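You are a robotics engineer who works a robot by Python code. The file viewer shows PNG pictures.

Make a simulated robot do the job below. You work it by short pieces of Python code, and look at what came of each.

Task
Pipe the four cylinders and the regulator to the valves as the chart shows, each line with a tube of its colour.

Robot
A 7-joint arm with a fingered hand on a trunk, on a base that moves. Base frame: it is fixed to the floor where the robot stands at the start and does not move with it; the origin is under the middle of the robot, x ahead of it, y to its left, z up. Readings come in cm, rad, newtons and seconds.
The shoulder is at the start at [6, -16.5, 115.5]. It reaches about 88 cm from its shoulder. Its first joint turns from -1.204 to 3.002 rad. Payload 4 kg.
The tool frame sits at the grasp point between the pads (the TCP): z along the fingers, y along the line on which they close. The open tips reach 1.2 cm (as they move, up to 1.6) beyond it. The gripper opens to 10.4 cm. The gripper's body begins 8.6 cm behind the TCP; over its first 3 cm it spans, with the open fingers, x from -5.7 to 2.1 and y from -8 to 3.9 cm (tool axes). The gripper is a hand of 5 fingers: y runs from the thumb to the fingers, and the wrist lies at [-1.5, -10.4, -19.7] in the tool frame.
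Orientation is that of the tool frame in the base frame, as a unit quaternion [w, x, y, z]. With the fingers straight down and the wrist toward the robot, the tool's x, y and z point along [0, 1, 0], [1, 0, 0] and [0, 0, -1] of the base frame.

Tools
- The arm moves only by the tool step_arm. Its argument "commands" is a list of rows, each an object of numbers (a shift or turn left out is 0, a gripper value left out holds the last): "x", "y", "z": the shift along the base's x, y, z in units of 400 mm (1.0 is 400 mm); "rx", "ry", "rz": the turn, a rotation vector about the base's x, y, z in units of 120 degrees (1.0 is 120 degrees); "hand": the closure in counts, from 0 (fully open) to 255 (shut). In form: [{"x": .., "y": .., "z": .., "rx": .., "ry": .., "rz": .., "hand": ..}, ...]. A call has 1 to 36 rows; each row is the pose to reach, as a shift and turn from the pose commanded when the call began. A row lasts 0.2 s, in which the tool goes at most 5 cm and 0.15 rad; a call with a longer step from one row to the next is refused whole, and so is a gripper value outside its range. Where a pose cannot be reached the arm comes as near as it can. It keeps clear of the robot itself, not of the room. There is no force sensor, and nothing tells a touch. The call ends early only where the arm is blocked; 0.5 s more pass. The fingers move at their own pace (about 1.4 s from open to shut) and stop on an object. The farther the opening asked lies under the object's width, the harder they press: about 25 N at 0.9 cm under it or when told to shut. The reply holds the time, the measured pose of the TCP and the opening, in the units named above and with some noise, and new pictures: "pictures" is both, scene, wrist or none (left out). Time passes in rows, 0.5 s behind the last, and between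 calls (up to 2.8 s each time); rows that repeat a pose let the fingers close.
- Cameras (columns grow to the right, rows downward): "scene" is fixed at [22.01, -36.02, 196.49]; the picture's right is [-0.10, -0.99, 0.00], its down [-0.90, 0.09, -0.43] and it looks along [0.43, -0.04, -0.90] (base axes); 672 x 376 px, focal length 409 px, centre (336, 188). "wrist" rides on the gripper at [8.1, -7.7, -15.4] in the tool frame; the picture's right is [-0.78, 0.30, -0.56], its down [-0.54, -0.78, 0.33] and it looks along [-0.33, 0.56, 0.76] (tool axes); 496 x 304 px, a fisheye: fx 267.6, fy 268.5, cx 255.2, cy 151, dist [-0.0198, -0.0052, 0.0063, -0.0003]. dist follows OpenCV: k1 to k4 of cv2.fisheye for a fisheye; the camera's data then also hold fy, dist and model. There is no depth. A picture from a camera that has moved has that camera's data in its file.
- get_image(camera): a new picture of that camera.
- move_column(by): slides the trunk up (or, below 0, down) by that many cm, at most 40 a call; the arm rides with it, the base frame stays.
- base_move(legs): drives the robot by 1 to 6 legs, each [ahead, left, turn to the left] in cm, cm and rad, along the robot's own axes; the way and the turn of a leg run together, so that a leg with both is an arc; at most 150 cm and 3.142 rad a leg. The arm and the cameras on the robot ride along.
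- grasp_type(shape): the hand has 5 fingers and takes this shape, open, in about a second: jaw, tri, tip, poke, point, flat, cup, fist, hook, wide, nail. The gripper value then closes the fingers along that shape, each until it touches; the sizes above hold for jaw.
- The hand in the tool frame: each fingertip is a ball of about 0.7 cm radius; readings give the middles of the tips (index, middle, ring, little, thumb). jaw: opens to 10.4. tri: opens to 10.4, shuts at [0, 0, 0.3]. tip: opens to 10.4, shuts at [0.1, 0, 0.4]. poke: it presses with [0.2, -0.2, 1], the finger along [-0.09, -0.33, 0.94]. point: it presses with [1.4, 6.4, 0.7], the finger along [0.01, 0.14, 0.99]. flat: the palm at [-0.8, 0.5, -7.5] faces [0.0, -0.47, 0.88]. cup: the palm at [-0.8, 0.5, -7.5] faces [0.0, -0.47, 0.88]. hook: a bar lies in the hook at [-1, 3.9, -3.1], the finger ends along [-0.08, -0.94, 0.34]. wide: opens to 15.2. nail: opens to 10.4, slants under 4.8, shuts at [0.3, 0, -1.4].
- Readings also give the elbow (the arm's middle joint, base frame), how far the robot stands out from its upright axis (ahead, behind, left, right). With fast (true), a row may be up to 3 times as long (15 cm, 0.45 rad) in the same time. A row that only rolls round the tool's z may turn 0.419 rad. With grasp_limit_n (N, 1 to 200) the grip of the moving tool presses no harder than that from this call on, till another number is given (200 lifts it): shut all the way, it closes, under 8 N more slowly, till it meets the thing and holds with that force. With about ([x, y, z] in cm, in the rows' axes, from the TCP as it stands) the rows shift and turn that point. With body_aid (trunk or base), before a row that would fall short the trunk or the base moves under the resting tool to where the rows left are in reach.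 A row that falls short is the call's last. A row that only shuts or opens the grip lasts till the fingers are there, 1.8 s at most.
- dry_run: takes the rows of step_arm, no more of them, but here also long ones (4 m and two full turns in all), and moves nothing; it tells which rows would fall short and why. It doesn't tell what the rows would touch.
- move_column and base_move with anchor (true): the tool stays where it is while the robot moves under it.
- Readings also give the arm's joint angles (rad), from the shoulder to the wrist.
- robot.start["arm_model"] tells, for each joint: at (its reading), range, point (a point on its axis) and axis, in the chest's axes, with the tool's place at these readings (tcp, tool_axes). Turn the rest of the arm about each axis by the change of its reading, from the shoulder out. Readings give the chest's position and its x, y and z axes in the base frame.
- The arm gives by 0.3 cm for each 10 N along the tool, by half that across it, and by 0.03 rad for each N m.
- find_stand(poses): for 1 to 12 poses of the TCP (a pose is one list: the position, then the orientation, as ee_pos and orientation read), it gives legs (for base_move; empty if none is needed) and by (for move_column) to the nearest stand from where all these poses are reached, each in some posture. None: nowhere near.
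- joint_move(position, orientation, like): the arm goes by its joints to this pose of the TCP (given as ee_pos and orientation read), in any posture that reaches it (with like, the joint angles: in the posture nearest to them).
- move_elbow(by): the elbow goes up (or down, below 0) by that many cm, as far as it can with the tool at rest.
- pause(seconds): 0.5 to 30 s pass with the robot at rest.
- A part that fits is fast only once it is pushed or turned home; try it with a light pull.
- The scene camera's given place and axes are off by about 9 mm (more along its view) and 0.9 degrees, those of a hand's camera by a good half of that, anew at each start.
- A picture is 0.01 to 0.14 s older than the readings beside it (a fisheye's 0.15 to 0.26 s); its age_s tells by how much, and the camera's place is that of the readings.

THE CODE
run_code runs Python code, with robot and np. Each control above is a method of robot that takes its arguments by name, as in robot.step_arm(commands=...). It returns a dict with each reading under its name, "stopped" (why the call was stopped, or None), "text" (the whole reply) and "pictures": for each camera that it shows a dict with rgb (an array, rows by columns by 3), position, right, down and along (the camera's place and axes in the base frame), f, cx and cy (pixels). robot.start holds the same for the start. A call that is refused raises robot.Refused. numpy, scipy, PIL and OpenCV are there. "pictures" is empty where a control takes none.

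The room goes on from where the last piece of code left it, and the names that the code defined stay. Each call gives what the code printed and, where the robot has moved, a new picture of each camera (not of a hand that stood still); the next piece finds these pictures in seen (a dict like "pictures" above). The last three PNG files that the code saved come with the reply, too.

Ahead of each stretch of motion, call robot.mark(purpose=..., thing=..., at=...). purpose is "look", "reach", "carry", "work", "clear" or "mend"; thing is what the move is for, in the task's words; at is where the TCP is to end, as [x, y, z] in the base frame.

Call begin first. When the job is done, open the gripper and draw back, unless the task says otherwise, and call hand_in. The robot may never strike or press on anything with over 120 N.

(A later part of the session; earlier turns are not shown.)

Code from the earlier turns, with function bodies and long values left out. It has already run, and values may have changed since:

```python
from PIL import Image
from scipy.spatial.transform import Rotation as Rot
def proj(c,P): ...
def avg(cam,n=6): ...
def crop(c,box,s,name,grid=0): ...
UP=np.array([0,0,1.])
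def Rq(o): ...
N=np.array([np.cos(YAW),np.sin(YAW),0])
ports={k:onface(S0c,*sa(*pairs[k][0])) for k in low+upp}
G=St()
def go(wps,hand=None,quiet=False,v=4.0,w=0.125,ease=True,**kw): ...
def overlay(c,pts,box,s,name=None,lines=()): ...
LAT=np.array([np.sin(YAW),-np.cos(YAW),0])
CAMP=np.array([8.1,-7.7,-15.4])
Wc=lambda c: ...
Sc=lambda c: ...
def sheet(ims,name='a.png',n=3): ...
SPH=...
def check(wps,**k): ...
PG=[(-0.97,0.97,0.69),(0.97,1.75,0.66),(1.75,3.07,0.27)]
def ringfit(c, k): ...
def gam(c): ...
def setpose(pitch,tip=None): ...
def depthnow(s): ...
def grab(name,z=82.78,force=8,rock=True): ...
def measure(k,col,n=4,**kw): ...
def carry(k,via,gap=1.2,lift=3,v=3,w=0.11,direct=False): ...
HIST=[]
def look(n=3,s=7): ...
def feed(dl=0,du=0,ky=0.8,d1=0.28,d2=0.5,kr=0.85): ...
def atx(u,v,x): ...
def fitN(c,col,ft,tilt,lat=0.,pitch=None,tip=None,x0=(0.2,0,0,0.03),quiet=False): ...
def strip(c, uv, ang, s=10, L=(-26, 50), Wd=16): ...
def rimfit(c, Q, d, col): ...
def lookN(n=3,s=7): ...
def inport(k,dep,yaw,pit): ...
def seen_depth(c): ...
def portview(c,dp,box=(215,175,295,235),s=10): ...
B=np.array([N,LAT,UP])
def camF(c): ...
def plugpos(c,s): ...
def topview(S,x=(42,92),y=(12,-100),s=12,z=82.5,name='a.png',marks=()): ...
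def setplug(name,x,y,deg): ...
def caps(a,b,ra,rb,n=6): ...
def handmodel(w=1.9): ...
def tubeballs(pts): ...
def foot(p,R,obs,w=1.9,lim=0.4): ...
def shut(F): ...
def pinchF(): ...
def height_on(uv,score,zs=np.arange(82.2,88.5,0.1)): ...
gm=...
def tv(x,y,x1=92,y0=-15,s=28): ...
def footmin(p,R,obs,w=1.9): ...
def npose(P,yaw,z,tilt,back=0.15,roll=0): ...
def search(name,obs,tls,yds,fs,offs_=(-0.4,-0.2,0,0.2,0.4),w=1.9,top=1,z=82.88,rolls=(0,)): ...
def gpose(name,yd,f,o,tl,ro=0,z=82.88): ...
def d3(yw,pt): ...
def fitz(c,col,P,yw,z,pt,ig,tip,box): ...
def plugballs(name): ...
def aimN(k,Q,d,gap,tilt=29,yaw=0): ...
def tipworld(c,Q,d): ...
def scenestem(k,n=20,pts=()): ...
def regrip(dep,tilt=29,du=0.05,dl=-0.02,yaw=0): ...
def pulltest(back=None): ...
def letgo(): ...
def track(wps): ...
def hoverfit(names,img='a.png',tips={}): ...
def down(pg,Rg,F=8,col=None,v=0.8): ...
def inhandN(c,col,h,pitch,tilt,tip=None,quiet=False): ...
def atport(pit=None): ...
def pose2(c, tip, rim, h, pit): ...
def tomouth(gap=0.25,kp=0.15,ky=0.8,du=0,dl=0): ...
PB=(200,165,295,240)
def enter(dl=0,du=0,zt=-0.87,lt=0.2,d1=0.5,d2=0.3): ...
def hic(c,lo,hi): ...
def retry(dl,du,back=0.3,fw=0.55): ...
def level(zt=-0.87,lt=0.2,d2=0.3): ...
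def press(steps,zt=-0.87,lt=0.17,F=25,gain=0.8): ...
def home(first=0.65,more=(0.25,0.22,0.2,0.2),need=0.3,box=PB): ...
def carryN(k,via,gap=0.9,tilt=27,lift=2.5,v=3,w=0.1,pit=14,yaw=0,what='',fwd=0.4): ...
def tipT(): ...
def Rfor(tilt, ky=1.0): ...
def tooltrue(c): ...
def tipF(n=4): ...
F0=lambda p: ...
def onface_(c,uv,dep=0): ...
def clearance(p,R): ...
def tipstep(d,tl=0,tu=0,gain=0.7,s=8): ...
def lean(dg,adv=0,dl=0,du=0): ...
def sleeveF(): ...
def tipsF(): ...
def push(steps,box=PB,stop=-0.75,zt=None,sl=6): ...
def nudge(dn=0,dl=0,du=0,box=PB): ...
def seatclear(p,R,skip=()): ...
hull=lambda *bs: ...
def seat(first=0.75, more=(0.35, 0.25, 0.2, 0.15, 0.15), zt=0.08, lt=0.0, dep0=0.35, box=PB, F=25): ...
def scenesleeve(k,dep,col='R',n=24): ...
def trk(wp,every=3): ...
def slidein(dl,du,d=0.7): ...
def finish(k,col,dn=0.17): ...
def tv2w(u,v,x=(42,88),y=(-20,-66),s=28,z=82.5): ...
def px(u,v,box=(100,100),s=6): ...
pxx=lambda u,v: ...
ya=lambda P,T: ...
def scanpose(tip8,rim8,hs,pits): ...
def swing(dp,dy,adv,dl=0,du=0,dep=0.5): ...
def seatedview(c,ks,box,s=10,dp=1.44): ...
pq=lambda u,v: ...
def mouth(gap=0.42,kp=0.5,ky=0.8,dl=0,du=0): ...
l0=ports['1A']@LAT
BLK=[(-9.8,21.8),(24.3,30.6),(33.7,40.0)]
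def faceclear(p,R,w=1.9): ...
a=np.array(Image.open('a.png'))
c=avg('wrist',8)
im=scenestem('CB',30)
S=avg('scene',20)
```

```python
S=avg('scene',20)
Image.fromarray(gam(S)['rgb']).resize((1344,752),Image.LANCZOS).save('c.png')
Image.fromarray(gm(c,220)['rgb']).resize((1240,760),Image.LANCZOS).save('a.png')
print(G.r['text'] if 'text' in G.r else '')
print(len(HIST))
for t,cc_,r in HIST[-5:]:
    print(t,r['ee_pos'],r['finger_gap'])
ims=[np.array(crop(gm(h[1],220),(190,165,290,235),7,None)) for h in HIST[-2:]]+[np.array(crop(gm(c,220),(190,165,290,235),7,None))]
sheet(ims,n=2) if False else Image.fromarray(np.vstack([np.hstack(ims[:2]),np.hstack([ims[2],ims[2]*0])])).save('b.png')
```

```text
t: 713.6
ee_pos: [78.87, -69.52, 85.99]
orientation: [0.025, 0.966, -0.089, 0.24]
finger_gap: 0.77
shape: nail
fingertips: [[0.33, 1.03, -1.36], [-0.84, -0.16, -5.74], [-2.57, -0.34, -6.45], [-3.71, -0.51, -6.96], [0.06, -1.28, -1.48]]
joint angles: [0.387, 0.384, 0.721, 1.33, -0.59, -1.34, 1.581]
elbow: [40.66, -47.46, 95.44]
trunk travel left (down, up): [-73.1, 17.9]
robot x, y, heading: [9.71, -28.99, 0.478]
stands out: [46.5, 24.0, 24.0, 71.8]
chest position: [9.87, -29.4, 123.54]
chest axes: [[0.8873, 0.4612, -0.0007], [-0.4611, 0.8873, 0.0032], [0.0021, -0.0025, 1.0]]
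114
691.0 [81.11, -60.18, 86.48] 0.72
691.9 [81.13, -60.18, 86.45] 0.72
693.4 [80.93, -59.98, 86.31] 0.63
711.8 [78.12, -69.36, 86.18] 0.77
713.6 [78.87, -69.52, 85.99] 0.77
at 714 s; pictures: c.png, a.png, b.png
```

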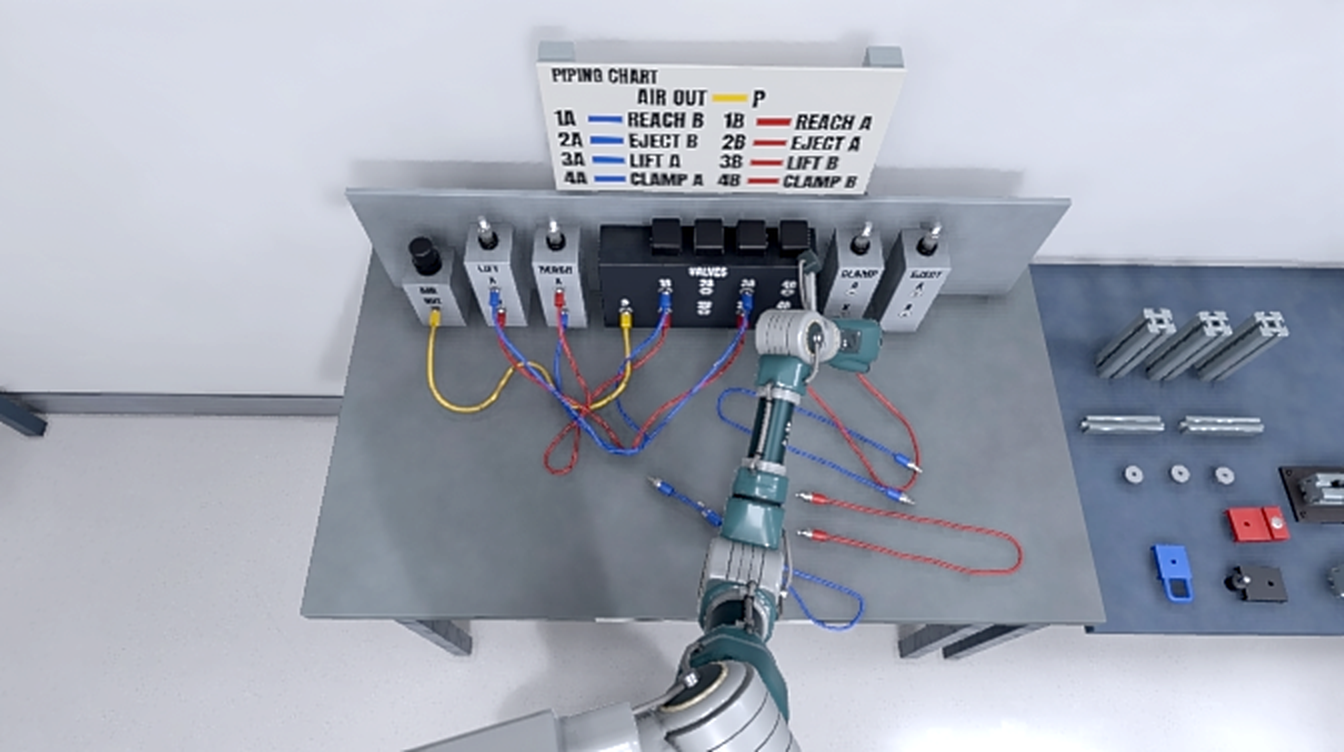

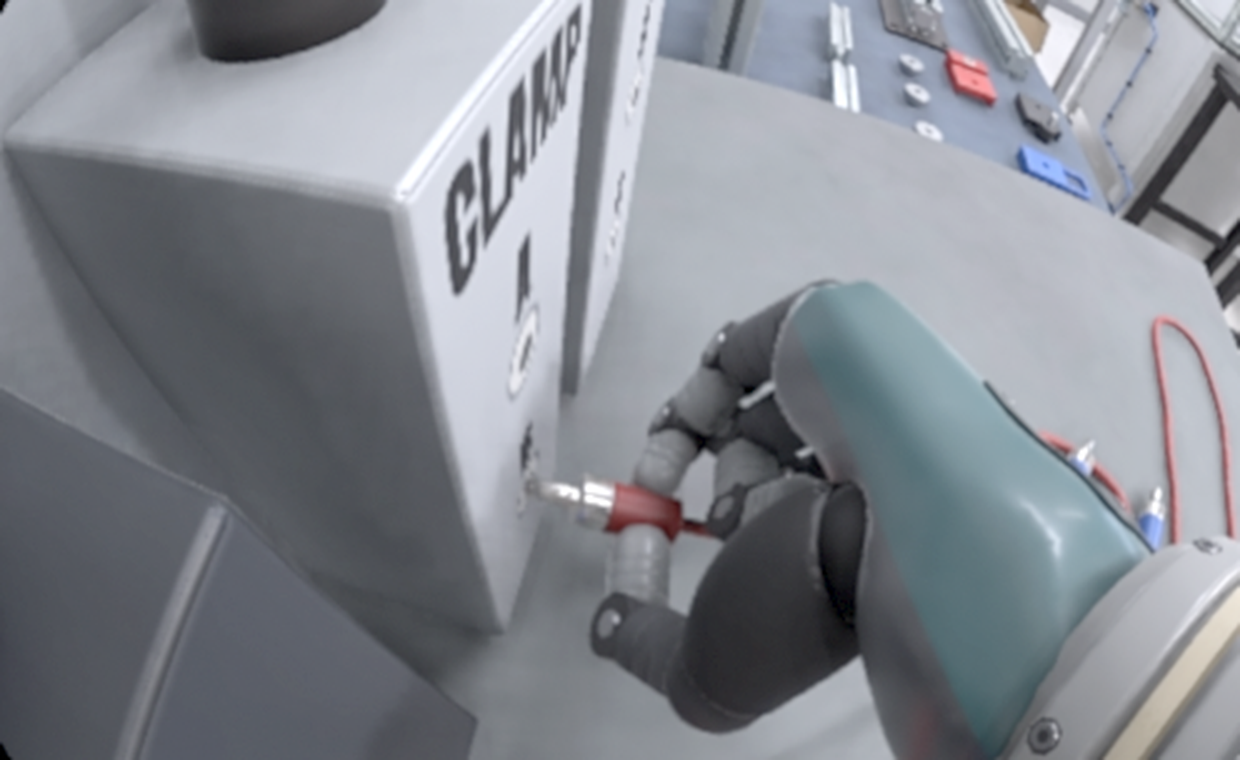

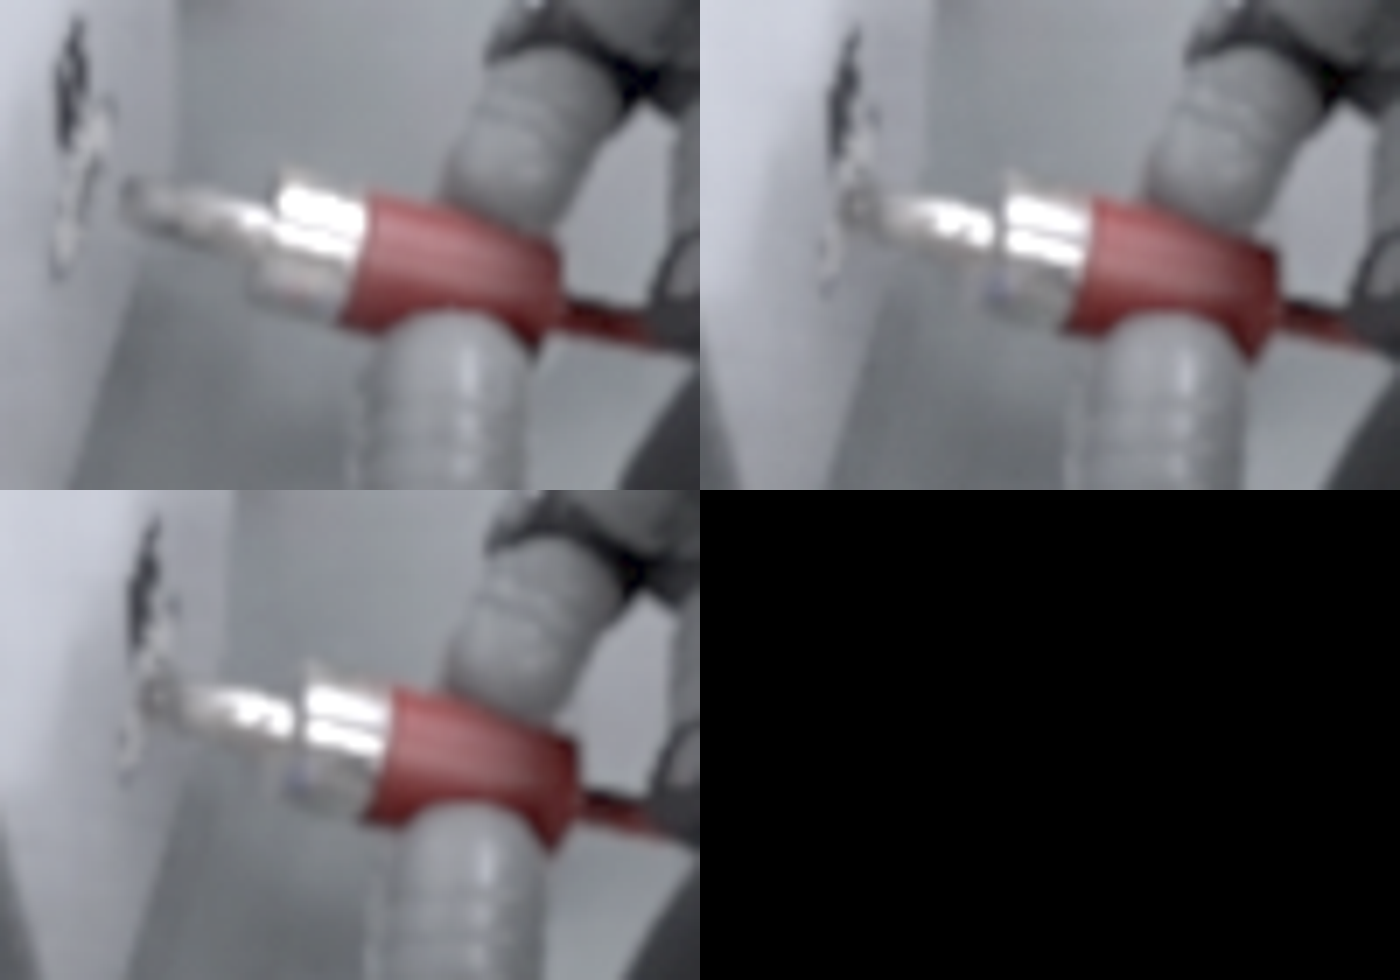

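```python
S=avg('scene',40);sc_=Sc(S)
ims=[]
g=S['rgb'].astype(float).mean(2)
for k in ['CA','CB','EA','EB']:
    u0=proj(sc_,ports[k]);u=u0.round().astype(int)
    g_=dict(S);g_['rgb']=(255*np.clip((S['rgb'].astype(float)-40)/70,0,1)).astype(np.uint8)
    ims.append(np.array(overlay(g_,[u0],(u[0]-8,u[1]-6,u[0]+8,u[1]+8),36,None)))
    print(k,u0);print(np.round(g[u[1]-2:u[1]+4,u[0]-5:u[0]+6]).astype(int))
Image.fromarray(np.vstack([np.hstack(ims[:2]),np.hstack(ims[2:])])).save('a.png')
print(G.Q,G.d,G.Pt)
print(PG)
```

```text
CA [425.43 146.12]
[[127 128 129 129 133 124 131 119 132 136 132]
 [124 125 123 115 145 154 163 152 128 129 131]
 [121 121 115 144 128  76  79 125 137 129 127]
 [121 122 114 113 130 127 132 120 121 126 125]
 [116 117 116 116 118 118 123 122 122 122 121]
 [109 108 107 112 114 116 119 118 119 118 117]]
CB [421.29 156.27]
[[80 80 80 82 85 48 29 48 87 86 85]
 [78 78 77 74 78 75 72 71 74 79 80]
 [80 81 76 79 67 55 64 73 61 78 81]
 [74 79 73 76 74 58 66 73 67 75 77]
 [61 56 54 55 75 63 63 68 67 73 76]
 [71 72 72 71 75 76 73 76 75 74 75]]
EA [457.46 146.53]
[[135 136 136 134 125 126 144 144 120 137 138]
 [135 136 134 129 146 108 100 147 153 129 136]
 [135 135 130 150 144  98 115 148 114 134 138]
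 [135 135 134 133 123 119 130 136 135 138 137]
 [136 136 136 136 136 138 138 138 137 137 137]
 [136 137 139 139 137 137 137 137 137 137 136]]
EB [451.93 156.69]
[[132 134 134 133 134 131 139 136 140 139 136]
 [131 135 128 140 163 137 146 158 115 134 137]
 [132 131 106 160 105  70 123 155 129 136 137]
 [131 135 130 119 121 119 125 136 135 136 136]
 [132 133 135 133 136 136 135 135 135 136 135]
 [127 128 129 129 130 130 130 131 131 131 131]]
[ 0.36 -0.11 -1.08] [ 0.89 -0.11  0.44] [ 3.55 -0.57  0.38]
[(-0.97, 0.97, 0.69), (0.97, 1.75, 0.66), (1.75, 3.07, 0.27)]
at 714 s; pictures: a.png
```

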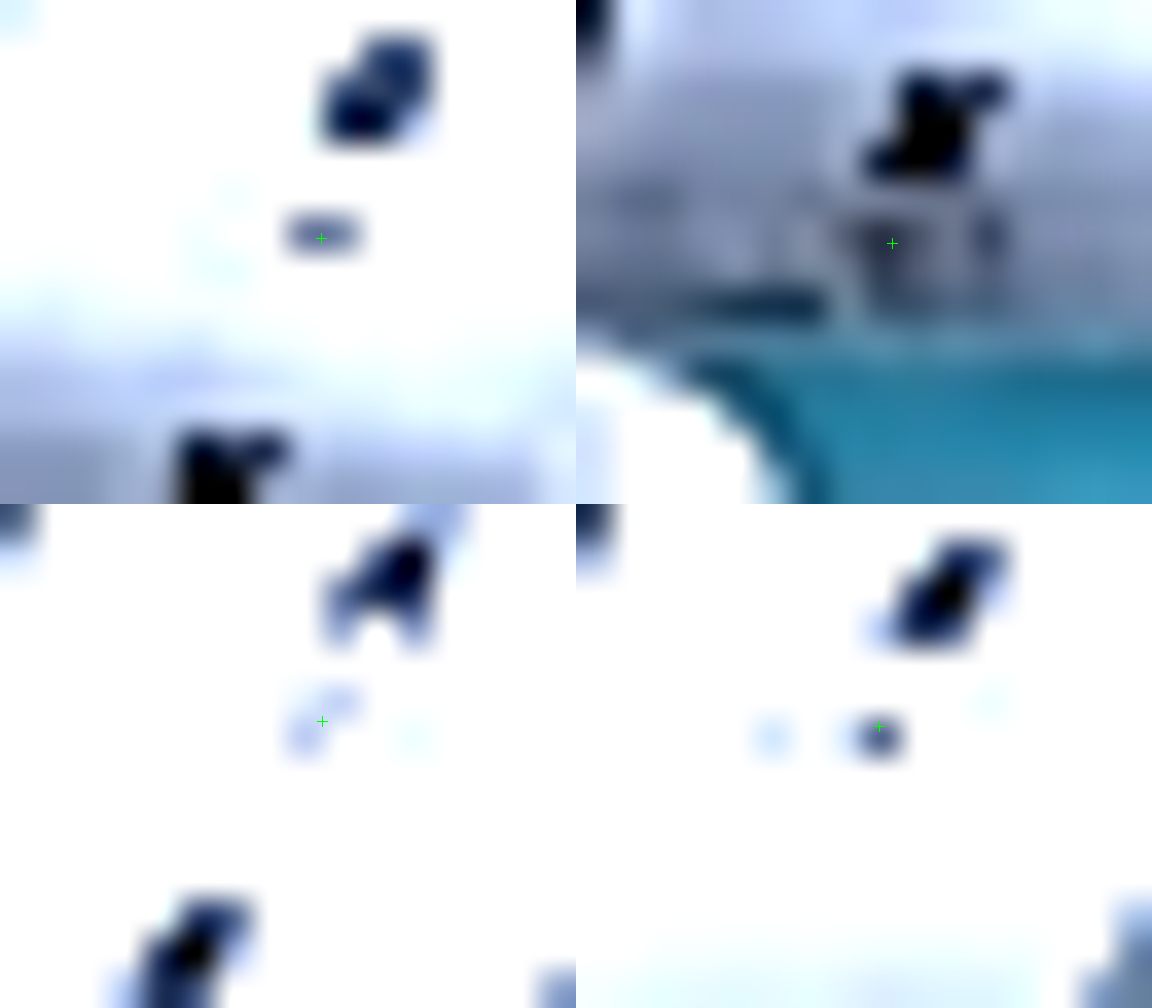

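```python
robot.mark(purpose='mend',thing='red tube plug into port CLAMP B',at=(G.p+1.5*N).tolist())
p0=G.p.copy()
go([(p0-0.3*N+0.05*UP,G.R,0.5),(p0-0.4*N+0.17*UP-0.08*LAT,G.R,0.4)],quiet=True,ease=False);lookN(6)
print(tipsF())
c=G.c
a=scenestem('CB',30);b=np.array(overlay(gm(c,220),[proj(Wc(c),ports['CB'])],(190,170,250,215),12,None))
Image.fromarray(np.hstack([a,b])).save('a.png')
Image.fromarray(np.array(crop(gm(c,220),(190,165,290,235),10,None))).save('b.png')
```

```text
gap 0.76 err [ 0.1   0.05 -0.22] shift [ 0.43 -0.71  3.82] tcpF [-2.79  0.32 -1.36] depth 0.07
[-3.21  0.13 -0.01]
cols from 416 rows from 154 port at [421.29 156.27]
[[82 82 81 83 83 48 46 55 93 93 91]
 [79 78 77 76 69 64 42 86 81 86 88]
 [81 80 77 87 73 57 34 83 67 85 88]
 [77 81 73 79 76 58 48 61 73 83 84]
 [53 60 45 45 61 64 80 70 73 81 84]
 [72 75 74 77 81 76 85 88 74 81 85]
 [59 59 65 68 69 70 71 72 69 68 67]]
at 716 s; pictures: scene, wrist, a.png, b.png
```

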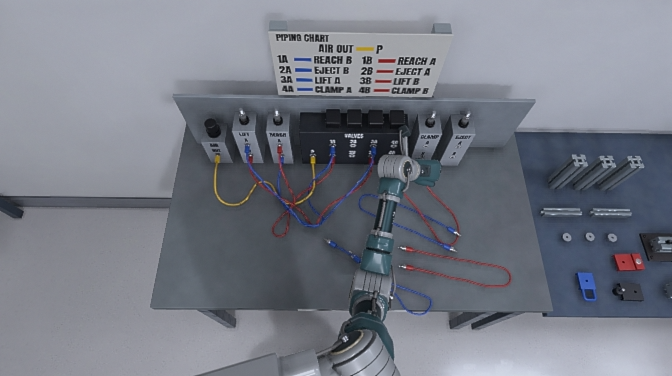

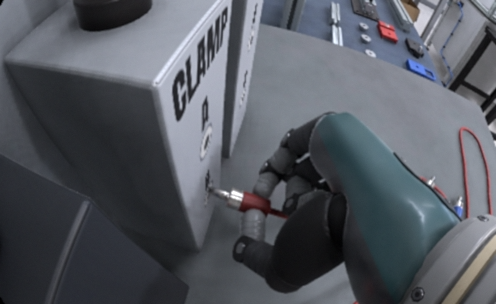

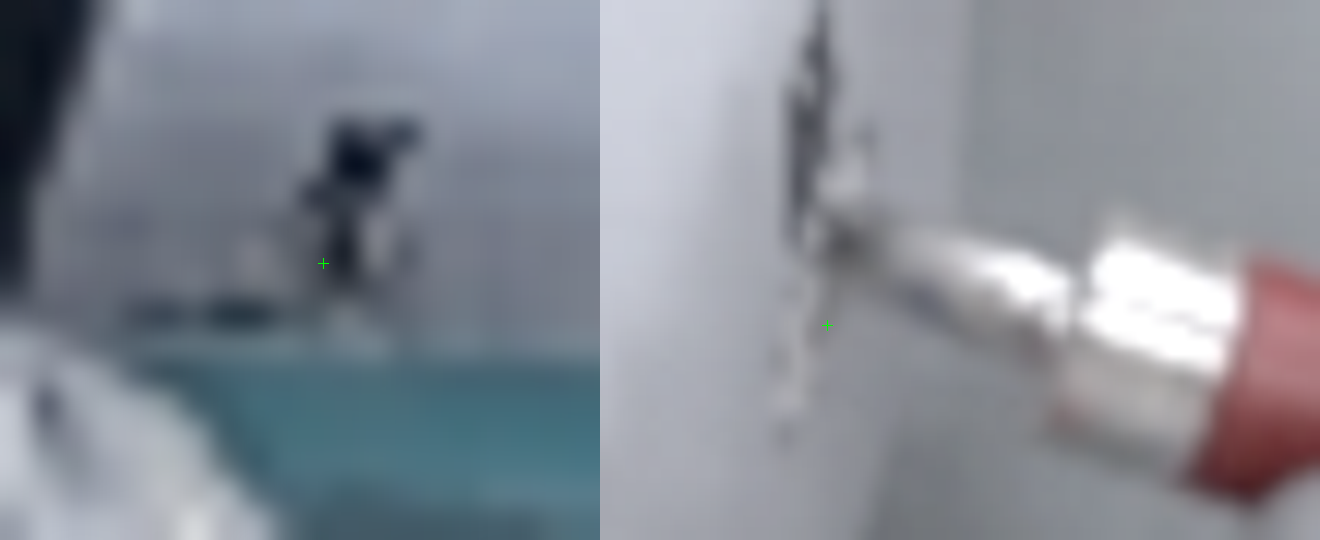

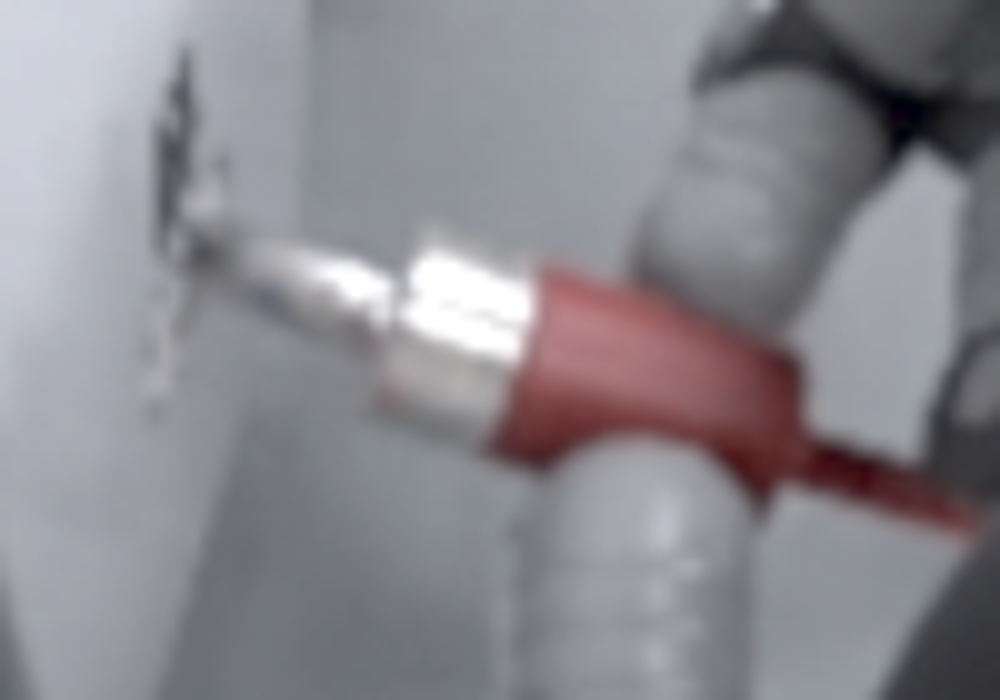

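```python
cc=Wc(G.c);P=ports['CB']
for nm,v in [('N',N),('LAT',LAT),('UP',UP)]:
    print(nm,'wrist',(proj(cc,P+0.1*v)-proj(cc,P))*10,'scene',(proj(sc_,P+0.1*v)-proj(sc_,P))*10)
print(B@(cc['position']-P))
for i in range(len(HIST)-14,len(HIST)):
    t,c_,r=HIST[i];print(i,t,r['ee_pos'],r['finger_gap'])
ims=[np.array(crop(gm(HIST[i][1],220),(195,170,275,225),8,None)) for i in [-12,-10,-9,-7,-3,-1]]
Image.fromarray(np.vstack([np.hstack(ims[i:i+2]) for i in (0,2,4)])).save('a.png')
```

```text
N wrist [-14.13  -4.03] scene [-0.27 -2.83]
LAT wrist [  4.35 -12.97] scene [3.25 0.04]
UP wrist [-0.4 -6. ] scene [ 0.66 -1.63]
[-2.57 -6.82 16.59]
101 639.2 [81.45, -54.22, 92.65] 0.5
102 640.3 [81.5, -54.27, 92.55] 0.5
103 641.5 [81.8, -54.4, 92.53] 0.48
104 642.8 [81.42, -54.13, 92.53] 0.38
105 684.5 [79.22, -59.97, 86.65] 0.74
106 686.0 [79.92, -60.13, 86.27] 0.74
107 688.5 [80.59, -60.23, 86.27] 0.71
108 689.7 [80.66, -60.2, 86.51] 0.72
109 691.0 [81.11, -60.18, 86.48] 0.72
110 691.9 [81.13, -60.18, 86.45] 0.72
111 693.4 [80.93, -59.98, 86.31] 0.63
112 711.8 [78.12, -69.36, 86.18] 0.77
113 713.6 [78.87, -69.52, 85.99] 0.77
114 715.6 [78.72, -69.52, 86.25] 0.76
at 716 s; pictures: a.png
```

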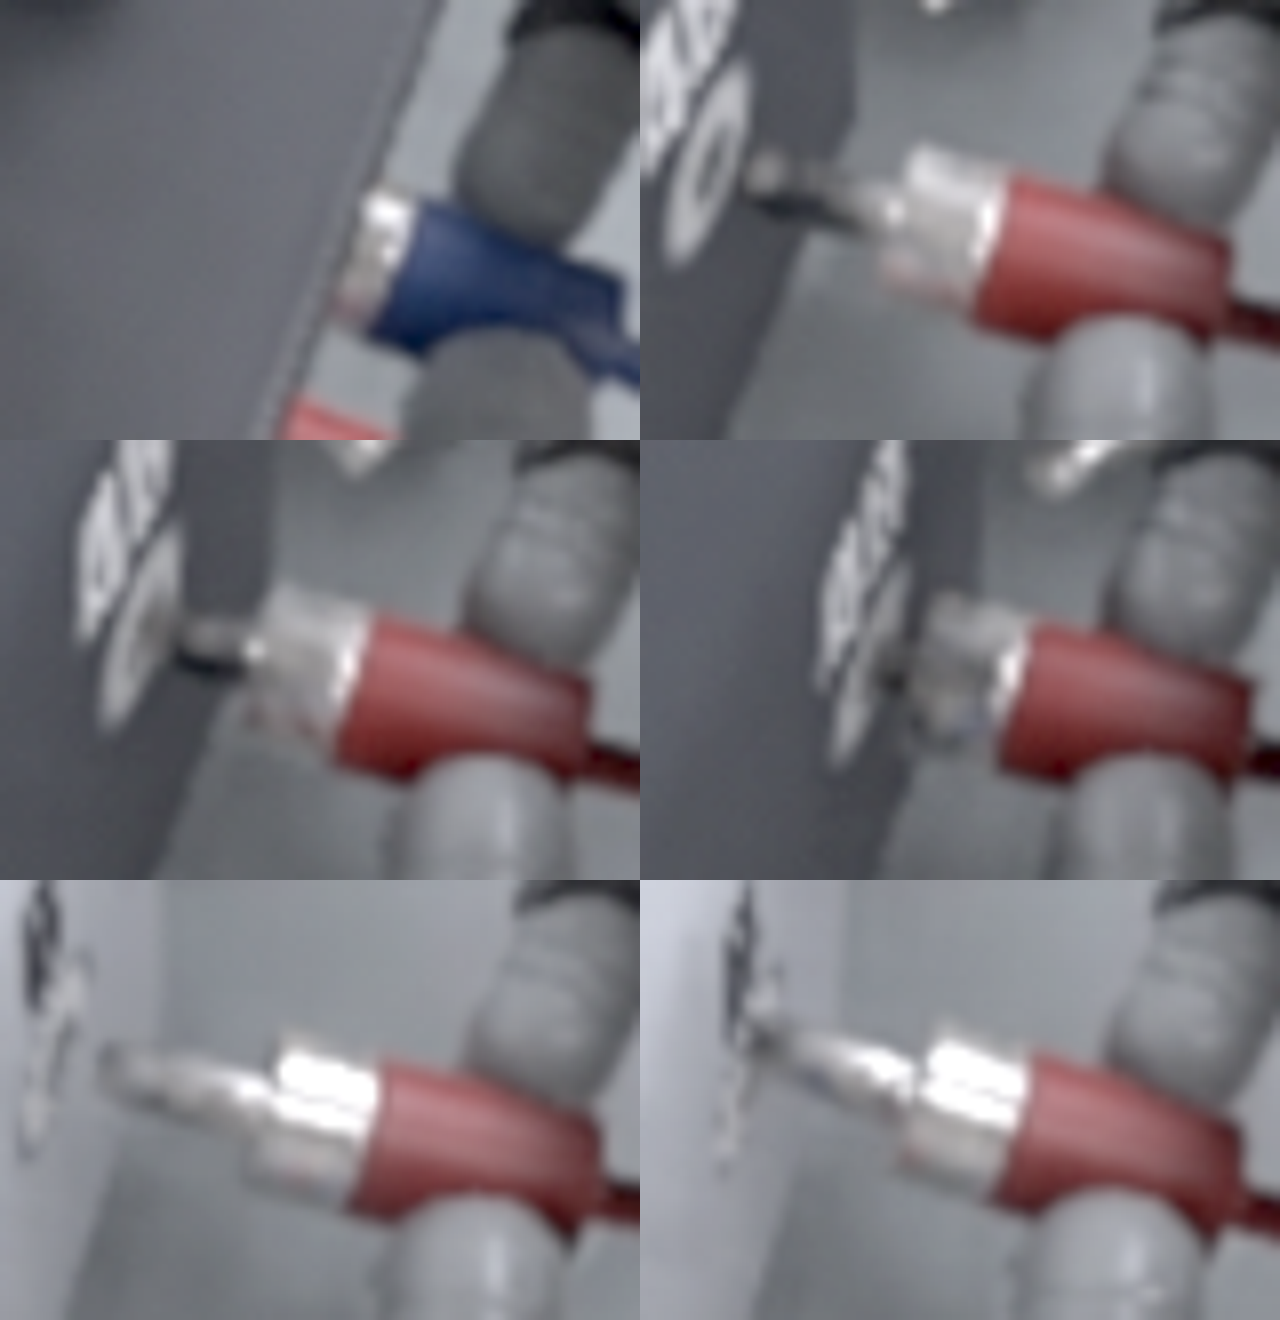

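```python
c=G.c;S=avg('scene',30)
Image.fromarray(np.array(crop(gm(c,220),(178,170,278,235),8,None))).save('a.png')
R=G.R;print('tilt',np.degrees(np.arcsin((R@np.array([0,0,1.]))@N)))
tip=(np.array([195,170])+np.array([745-640,1022-880])/8-np.array([178,170]))*8
rim=(np.array([195,170])+np.array([1013-640,1122-880])/8-np.array([178,170]))*8
print(tip,rim)
scanpose(tip,rim,[0.9,1.1,1.3],[7,12,17,22])
```

```text
tilt 27.9455327339482
[241. 142.] [509. 242.]
0.9 7 fwd of pinch 0.43 right 0.04 yaw -0.4 res [ 1.8  0.8 -1.7 -0.6]
    scene tip px(30x) [375. 314.] rel [-0.42  0.55 -0.3 ]
0.9 12 fwd of pinch 0.42 right 0.03 yaw -2.3 res [ 1.6  0.6 -1.5 -0.5]
    scene tip px(30x) [370. 303.] rel [-0.45  0.44 -0.03]
0.9 17 fwd of pinch 0.42 right 0.02 yaw -4.3 res [ 1.5  0.5 -1.5 -0.4]
    scene tip px(30x) [364. 294.] rel [-0.49  0.33  0.23]
0.9 22 fwd of pinch 0.45 right 0.01 yaw -6.4 res [ 1.5  0.5 -1.6 -0.4]
    scene tip px(30x) [359. 285.] rel [-0.53  0.22  0.49]
1.1 7 fwd of pinch 0.39 right -0.05 yaw -0.4 res [ 1.6  0.7 -1.6 -0.6]
    scene tip px(30x) [371. 306.] rel [-0.44  0.47 -0.1 ]
1.1 12 fwd of pinch 0.38 right -0.06 yaw -2.3 res [ 1.4  0.5 -1.4 -0.5]
    scene tip px(30x) [365. 295.] rel [-0.47  0.35  0.17]
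1.1 17 fwd of pinch 0.38 right -0.06 yaw -4.3 res [ 1.3  0.5 -1.3 -0.4]
    scene tip px(30x) [360. 285.] rel [-0.5   0.24  0.43]
1.1 22 fwd of pinch 0.4 right -0.07 yaw -6.5 res [ 1.3  0.4 -1.4 -0.3]
    scene tip px(30x) [354. 276.] rel [-0.55  0.12  0.69]
1.3 7 fwd of pinch 0.34 right -0.13 yaw -0.3 res [ 1.4  0.6 -1.4 -0.5]
    scene tip px(30x) [366. 298.] rel [-0.46  0.38  0.1 ]
1.3 12 fwd of pinch 0.33 right -0.14 yaw -2.3 res [ 1.2  0.5 -1.2 -0.4]
    scene tip px(30x) [361. 287.] rel [-0.49  0.26  0.37]
1.3 17 fwd of pinch 0.33 right -0.15 yaw -4.4 res [ 1.1  0.4 -1.1 -0.3]
    scene tip px(30x) [355. 277.] rel [-0.52  0.15  0.63]
1.3 22 fwd of pinch 0.36 right -0.15 yaw -6.5 res [ 1.1  0.4 -1.2 -0.3]
    scene tip px(30x) [349. 268.] rel [-0.57  0.03  0.89]
at 716 s; pictures: a.png
```

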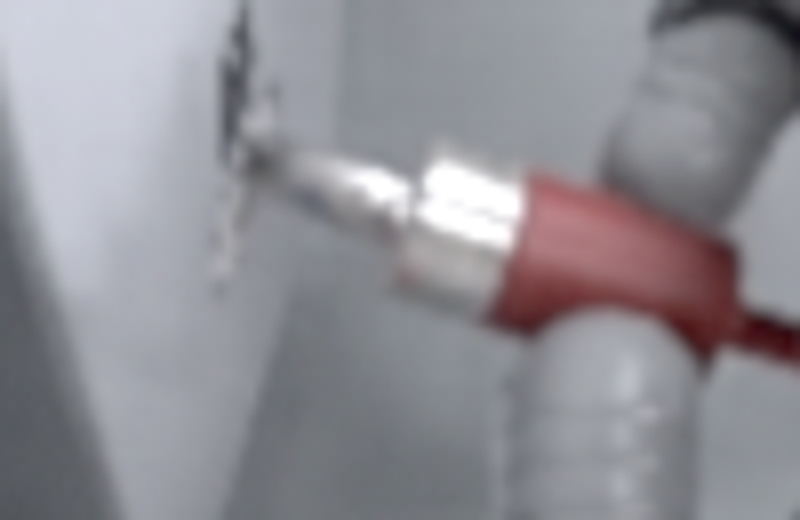

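```python
Tp=G.p+G.R@np.array([0.25,-0.15,-1.4])
for dp in [0,4,6,8,10,12]:
    dR=Rot.from_rotvec(-np.radians(dp)*LAT).as_matrix()
    R1=dR@G.R;p1=Tp+dR@(G.p-Tp)+1.9*N+0.2*UP
    print(dp,round(np.degrees(np.arcsin((R1@np.array([0,0,1.]))@N)),1),round(clearance(p1,R1),2),faceclear(p1,R1),B@(p1+R1@CAMP-ports['CB']))
for i in [60,70,80,90,100,103,110]:
    t,c_,r=HIST[i];R=Rq(r['orientation']);print(i,r['ee_pos'],round(np.degrees(np.arcsin((R@np.array([0,0,1.]))@N)),1),round(clearance(np.array(r['ee_pos']),R),2))
```

```text
0 27.9 -0.35 (0.49, 'thumb') [-0.41 -7.45 16.44]
4 24.0 -1.27 (0.52, 'thumb') [ 0.71 -7.45 16.34]
6 22.0 -1.54 (0.51, 'thumb') [ 1.26 -7.45 16.25]
8 20.0 -1.64 (0.51, 'thumb') [ 1.81 -7.45 16.15]
10 18.0 -1.76 (0.51, 'thumb') [ 2.36 -7.45 16.03]
12 16.0 -1.9 (0.5, 'thumb') [ 2.9  -7.45 15.89]
60 [83.39, -26.8, 92.32] 39.6 1.95
70 [80.61, -54.29, 86.38] 30.5 1.84
80 [84.18, -17.42, 86.24] 30.9 1.92
90 [84.16, -17.34, 92.19] 20.7 1.74
100 [81.06, -54.21, 92.52] 19.7 1.18
103 [81.8, -54.4, 92.53] 19.8 0.42
110 [81.13, -60.18, 86.45] 30.6 0.74
at 716 s; pictures: none, as the robot has not moved
```

```python
print(SPH)
for ro in [0,6,10,14]:
  for dp in [0,6,10,12]:
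    dR=Rot.from_rotvec(np.radians(ro)*N).as_matrix()@Rot.from_rotvec(-np.radians(dp)*LAT).as_matrix()
    R1=dR@G.R;p1=Tp+dR@(G.p-Tp)+1.9*N+0.2*UP
    print(ro,dp,round(clearance(p1,R1),2),faceclear(p1,R1),B@(p1+R1@CAMP-ports['CB']),seatclear(p1,R1))
print(robot.start['arm_model'])
```

```text
[([-1.5, -10.4, -19.7], 5.0), ([-1.5, -7.1, -15.3], 4.2), ([8.1, -7.7, -15.4], 2.3), ([4.5, -8, -15.4], 1.5), ([-1.5, -1, -10], 4.0), ([-1.5, 2, -7], 3.6), ([-4, 2, -4.5], 1.5), ([0.5, -3, -7], 2.2), ([0.2, 0, -1.2], 1.0)]
0 0 -0.35 (0.49, 'thumb') [-0.41 -7.45 16.44] (5.74, '4B')
0 6 -1.54 (0.51, 'thumb') [ 1.26 -7.45 16.25] (5.79, '4B')
0 10 -1.76 (0.51, 'thumb') [ 2.36 -7.45 16.03] (5.83, '4B')
0 12 -1.9 (0.5, 'thumb') [ 2.9  -7.45 15.89] (5.84, '4B')
6 0 0.37 (0.49, 'thumb') [-0.41 -5.73 17.14] (6.34, '4B')
6 6 -0.31 (0.51, 'thumb') [ 1.26 -5.75 16.95] (6.41, '4B')
6 10 -0.49 (0.51, 'thumb') [ 2.36 -5.78 16.73] (6.45, '4B')
6 12 -0.59 (0.5, 'thumb') [ 2.9  -5.79 16.59] (6.47, '4B')
10 0 0.37 (0.49, 'thumb') [-0.41 -4.55 17.51] (6.73, '4B')
10 6 0.39 (0.51, 'thumb') [ 1.26 -4.59 17.32] (6.81, '4B')
10 10 0.4 (0.51, 'thumb') [ 2.36 -4.63 17.1 ] (6.86, '4B')
10 12 0.26 (0.5, 'thumb') [ 2.9  -4.65 16.96] (6.88, '4B')
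14 0 0.37 (0.49, 'thumb') [-0.41 -3.35 17.79] (7.12, '4B')
14 6 0.39 (0.51, 'thumb') [ 1.26 -3.4  17.6 ] (7.21, '4B')
14 10 0.4 (0.51, 'thumb') [ 2.36 -3.45 17.39] (7.26, '4B')
14 12 0.26 (0.5, 'thumb') [ 2.9  -3.48 17.25] (7.28, '4B')
{'at': [0.10472, 1.6352, 0.95836, 1.84987, 1.74707, -1.9539, 0.3557], 'range': [[-1.15192, 2.96706], [-0.40143, 2.56563], [-2.56563, 2.56563], [0.03491, 2.51327], [-2.86234, 2.86234], [-2.00713, 2.00713], [-3.00197, 3.00197]], 'point': [[5.91, -9.03, 0.03], [5.91, -16.03, 0.06], [5.84, -26.21, 0.75], [6.65, -49.84, 4.12], [11.7, -48.36, 13.13], [21.9, -41.21, 30.97], [25.21, -41.23, 26.58]], 'axis': [[0.0, -1.0, 0.004], [-0.9944, -0.0004, -0.1053], [-0.0068, -0.9977, 0.0681], [-0.8741, 0.039, 0.4841], [0.4687, 0.3288, 0.8199], [0.2786, -0.9358, 0.216], [0.6023, -0.005, -0.7983]], 'slides': [False, False, False, False, False, False, False], 'tcp': [32.36, -39.83, 11.24], 'tool_axes': [[-0.0007, 1.0, -0.0067], [1.0, 0.0007, 0.0006], [0.0006, -0.0067, -1.0]]}
at 716 s; pictures: none, as the robot has not moved
```

```python
G.pit=20;G.h=1.1
tip=np.array([178,170])+np.array([250,146])/8-0.5;rim=np.array([178,170])+np.array([509,242])/8-0.5
G.Q,G.d=pose2(G.c,tip,rim,G.h,G.pit)
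T=G.p+G.R@(G.Q+3.07*G.d)
dR=Rot.from_rotvec(np.radians(12)*N).as_matrix()@Rot.from_rotvec(-np.radians(10)*LAT).as_matrix()
R1=dR@G.R;p1=T+dR@(G.p-T)-0.45*N-0.15*LAT-0.55*UP
print('axis after',np.degrees([(R1@G.d)@LAT,(R1@G.d)[2]]),B@(p1-G.p))
wp=[(G.p-0.35*N,G.R,0.6),(p1,R1,0.5)]
print(check(wp+[(p1+2.2*N,R1)],w=0.06))
robot.mark(purpose='mend',thing='red tube plug into port CLAMP B',at=p1.tolist())
go(wp,w=0.05,quiet=True);lookN(6);c=G.c;print(tipsF(),G.r['joint angles'] if 'joint angles' in G.r else '')
a=scenestem('CB',30);b=np.array(overlay(gm(c,220),[proj(Wc(c),ports['CB'])],(190,170,250,215),12,None))
Image.fromarray(np.hstack([a,b])).save('a.png')
Image.fromarray(np.array(crop(gm(c,220),(178,170,278,235),8,None))).save('b.png')
```

```text
fwd of pinch 0.35 right -0.06 yaw -5.9 res [ 0.7  0.2 -0.7 -0.2]
axis after [0.35 5.12] [-0.74 -0.45 -0.03]
8 rows, clearance 0.6 every row is in reach
True
gap 0.75 err [-0.15  0.13 -0.06] shift [-0.26 -0.98  3.44] tcpF [-3.78 -0.04 -1.23] depth -0.67
[-3.95  0.06  0.18] [0.494, 0.452, 0.791, 1.262, -0.459, -1.548, 1.391]
cols from 416 rows from 154 port at [421.29 156.27]
[[137 143 162 158 139 152  72  49  49  55  63]
 [139 156 162 151 137 138  65  46  68  66  69]
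 [139 166 160 146 145 105  52  67 148 104  91]
 [139 172 158 141 154  78  48  56 100  98 116]
 [142 184 158 137 155  74  48  46  79  73 112]
 [142 179 156 136 163  72  48  42  71  56  75]
 [139 164 152 135 166  73  44  48  95 107 138]]
at 718 s; pictures: scene, wrist, a.png, b.png
```

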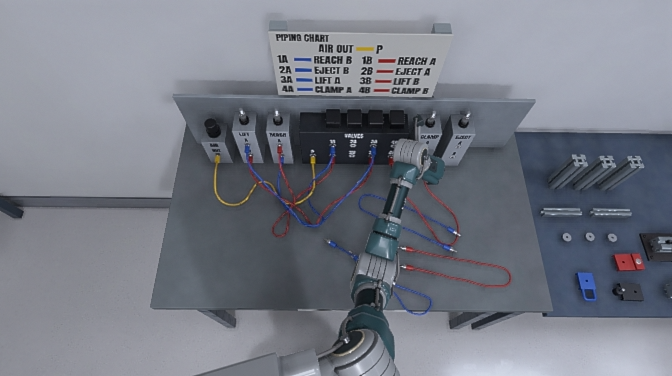

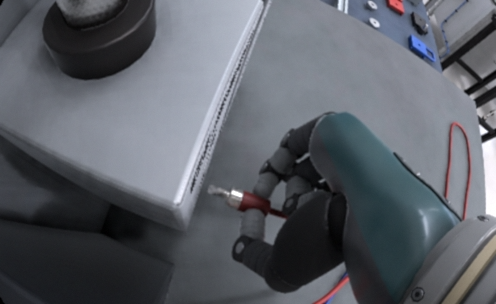

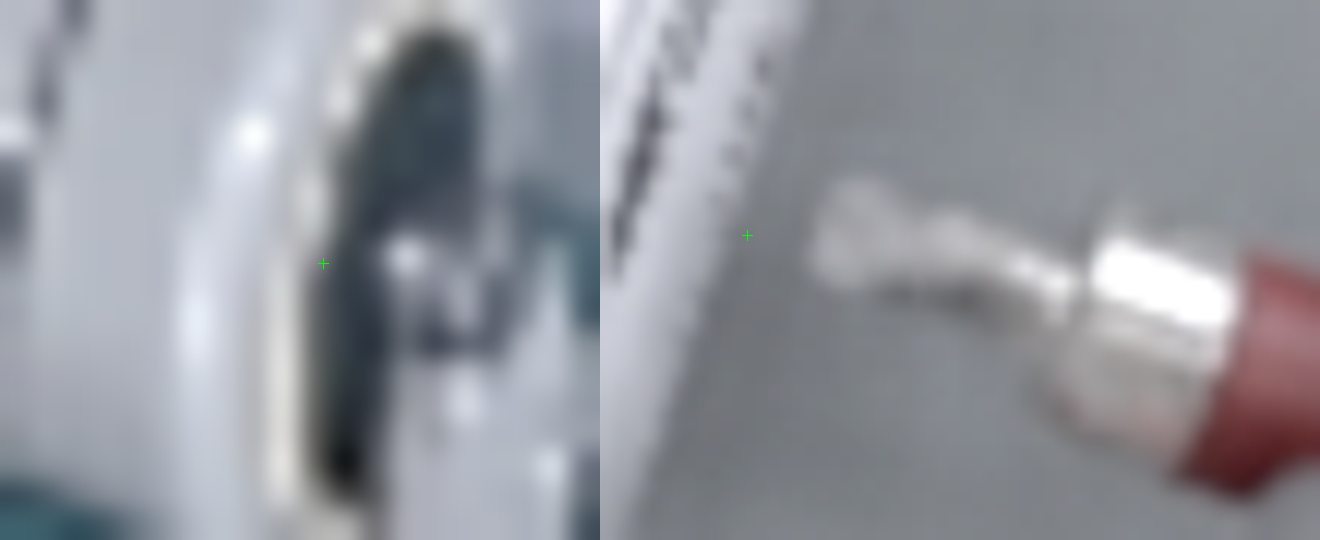

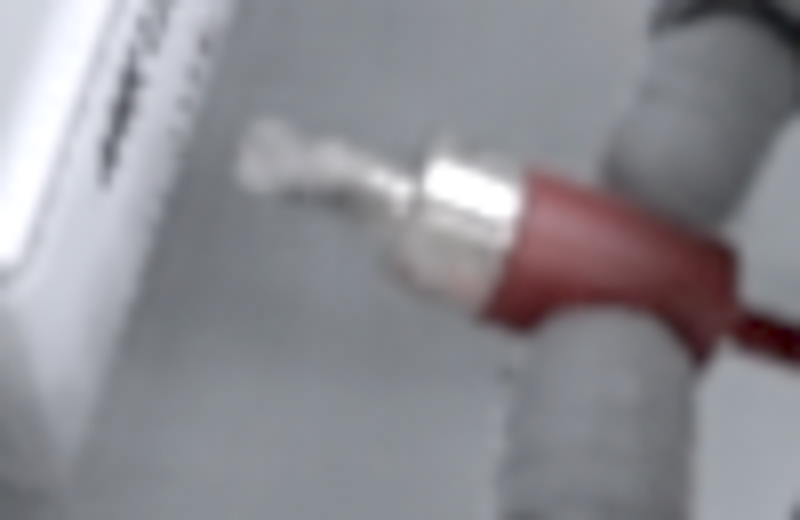

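```python
robot.mark(purpose='work',thing='red tube plug into port CLAMP B',at=(G.p+2.2*N).tolist())
G.c0=G.c;G.a0=plugpos(G.c0,np.zeros(3))
go([(G.p+0.15*N-0.1*LAT,G.R,0.3),(G.p+0.45*N-0.1*LAT,G.R,0.3)],quiet=True,ease=False);lookN(8);c=G.c;print(tipsF(),camF(c))
cc=Wc(c);P=ports['CB'];t=np.linspace(0,2*np.pi,40)
bias=np.array([-1,-3.])
ring=lambda P,r:proj(cc,P+r*(np.cos(t)[:,None]*LAT+np.sin(t)[:,None]*UP))+bias
ls=[ring(P,0.75),ring(P,0.3),ring(ports['CA'],0.75),np.array([proj(cc,P-s*N)+bias for s in np.linspace(0,4,9)])]
g_=dict(c);g_['rgb']=(255*np.clip((c['rgb'].astype(float)-70)/140,0,1)).astype(np.uint8)
Image.fromarray(np.hstack([np.array(overlay(g_,[],(185,150,255,220),10,None,ls)),np.array(crop(g_,(185,150,255,220),10,None))])).save('a.png')
```

```text
gap 0.75 err [-0.14  0.08  0.05] shift [ 0.53  0.48 -0.9 ] tcpF [-3.32 -0.2  -1.12] depth -0.27
[-3.5  -0.09  0.29] [ 0.28 -3.54 17.45]
at 719 s; pictures: scene, wrist, a.png
```

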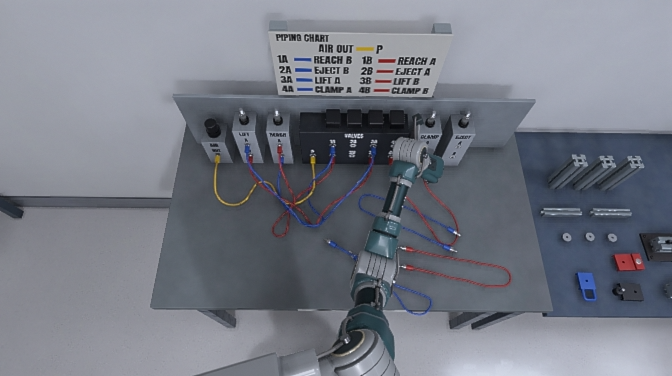

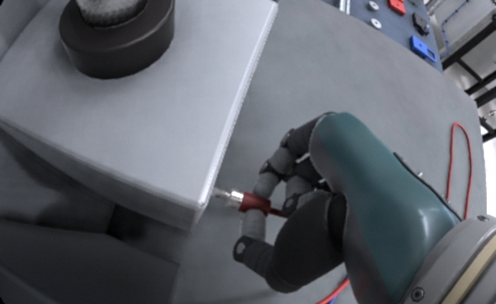

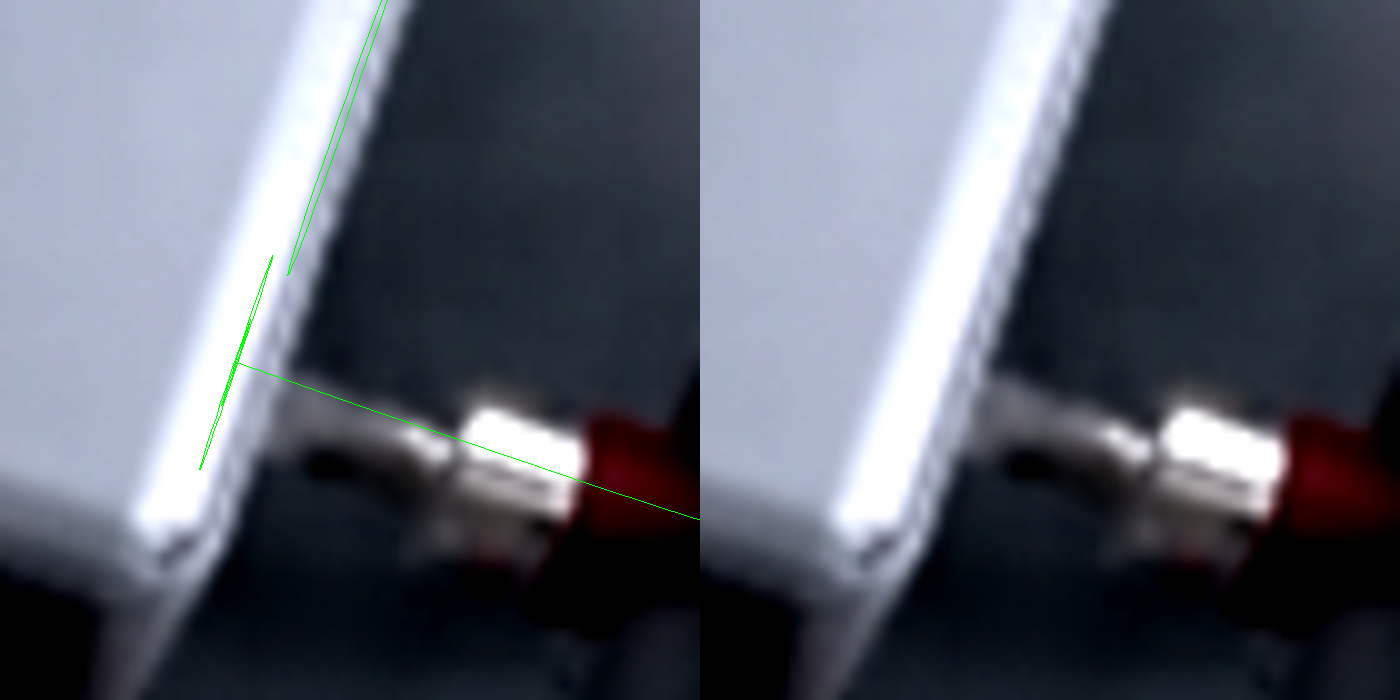

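```python
def boxlines(cc,l1=-2.9,l2=2.9,top=13.1,bot=-5.6,k='CB'):
    P=ports[k];f=lambda l,z,n=0:P+l*LAT+z*UP+n*N
    seg=lambda a,b:proj(cc,np.linspace(a,b,20))
    return [seg(f(l1,bot),f(l1,top)),seg(f(l1,top),f(l2,top)),seg(f(l2,top),f(l2,bot)),seg(f(l1,bot),f(l2,bot)),seg(f(l1,bot),f(l1,bot,5)),seg(f(l1,top),f(l1,top,5)),ring2(cc,P,0.75),ring2(cc,P+5.97*UP,0.75)]
ring2=lambda cc,P,r:proj(cc,P+r*(np.cos(t)[:,None]*LAT+np.sin(t)[:,None]*UP))
ims=[]
for i in [112,115,116]:
    c_=HIST[i][1];cc=Wc(c_)
    ims.append(np.array(overlay(gm(c_,220),[],(150,130,250,270),5,None,boxlines(cc))))
    print(camF(c_))
Image.fromarray(np.hstack(ims)).save('a.png')
Image.fromarray(np.hstack([np.array(crop(gm(HIST[i][1],200),(150,130,250,270),5,None)) for i in [112,115,116]])).save('b.png')
print(BLK,ports['CB']@LAT-l0)
```

```text
[-3.   -6.83 16.5 ]
[-0.19 -3.36 17.51]
[ 0.28 -3.54 17.45]
[(-9.8, 21.8), (24.3, 30.6), (33.7, 40.0)] 27.399410065887153
at 719 s; pictures: a.png, b.png
```

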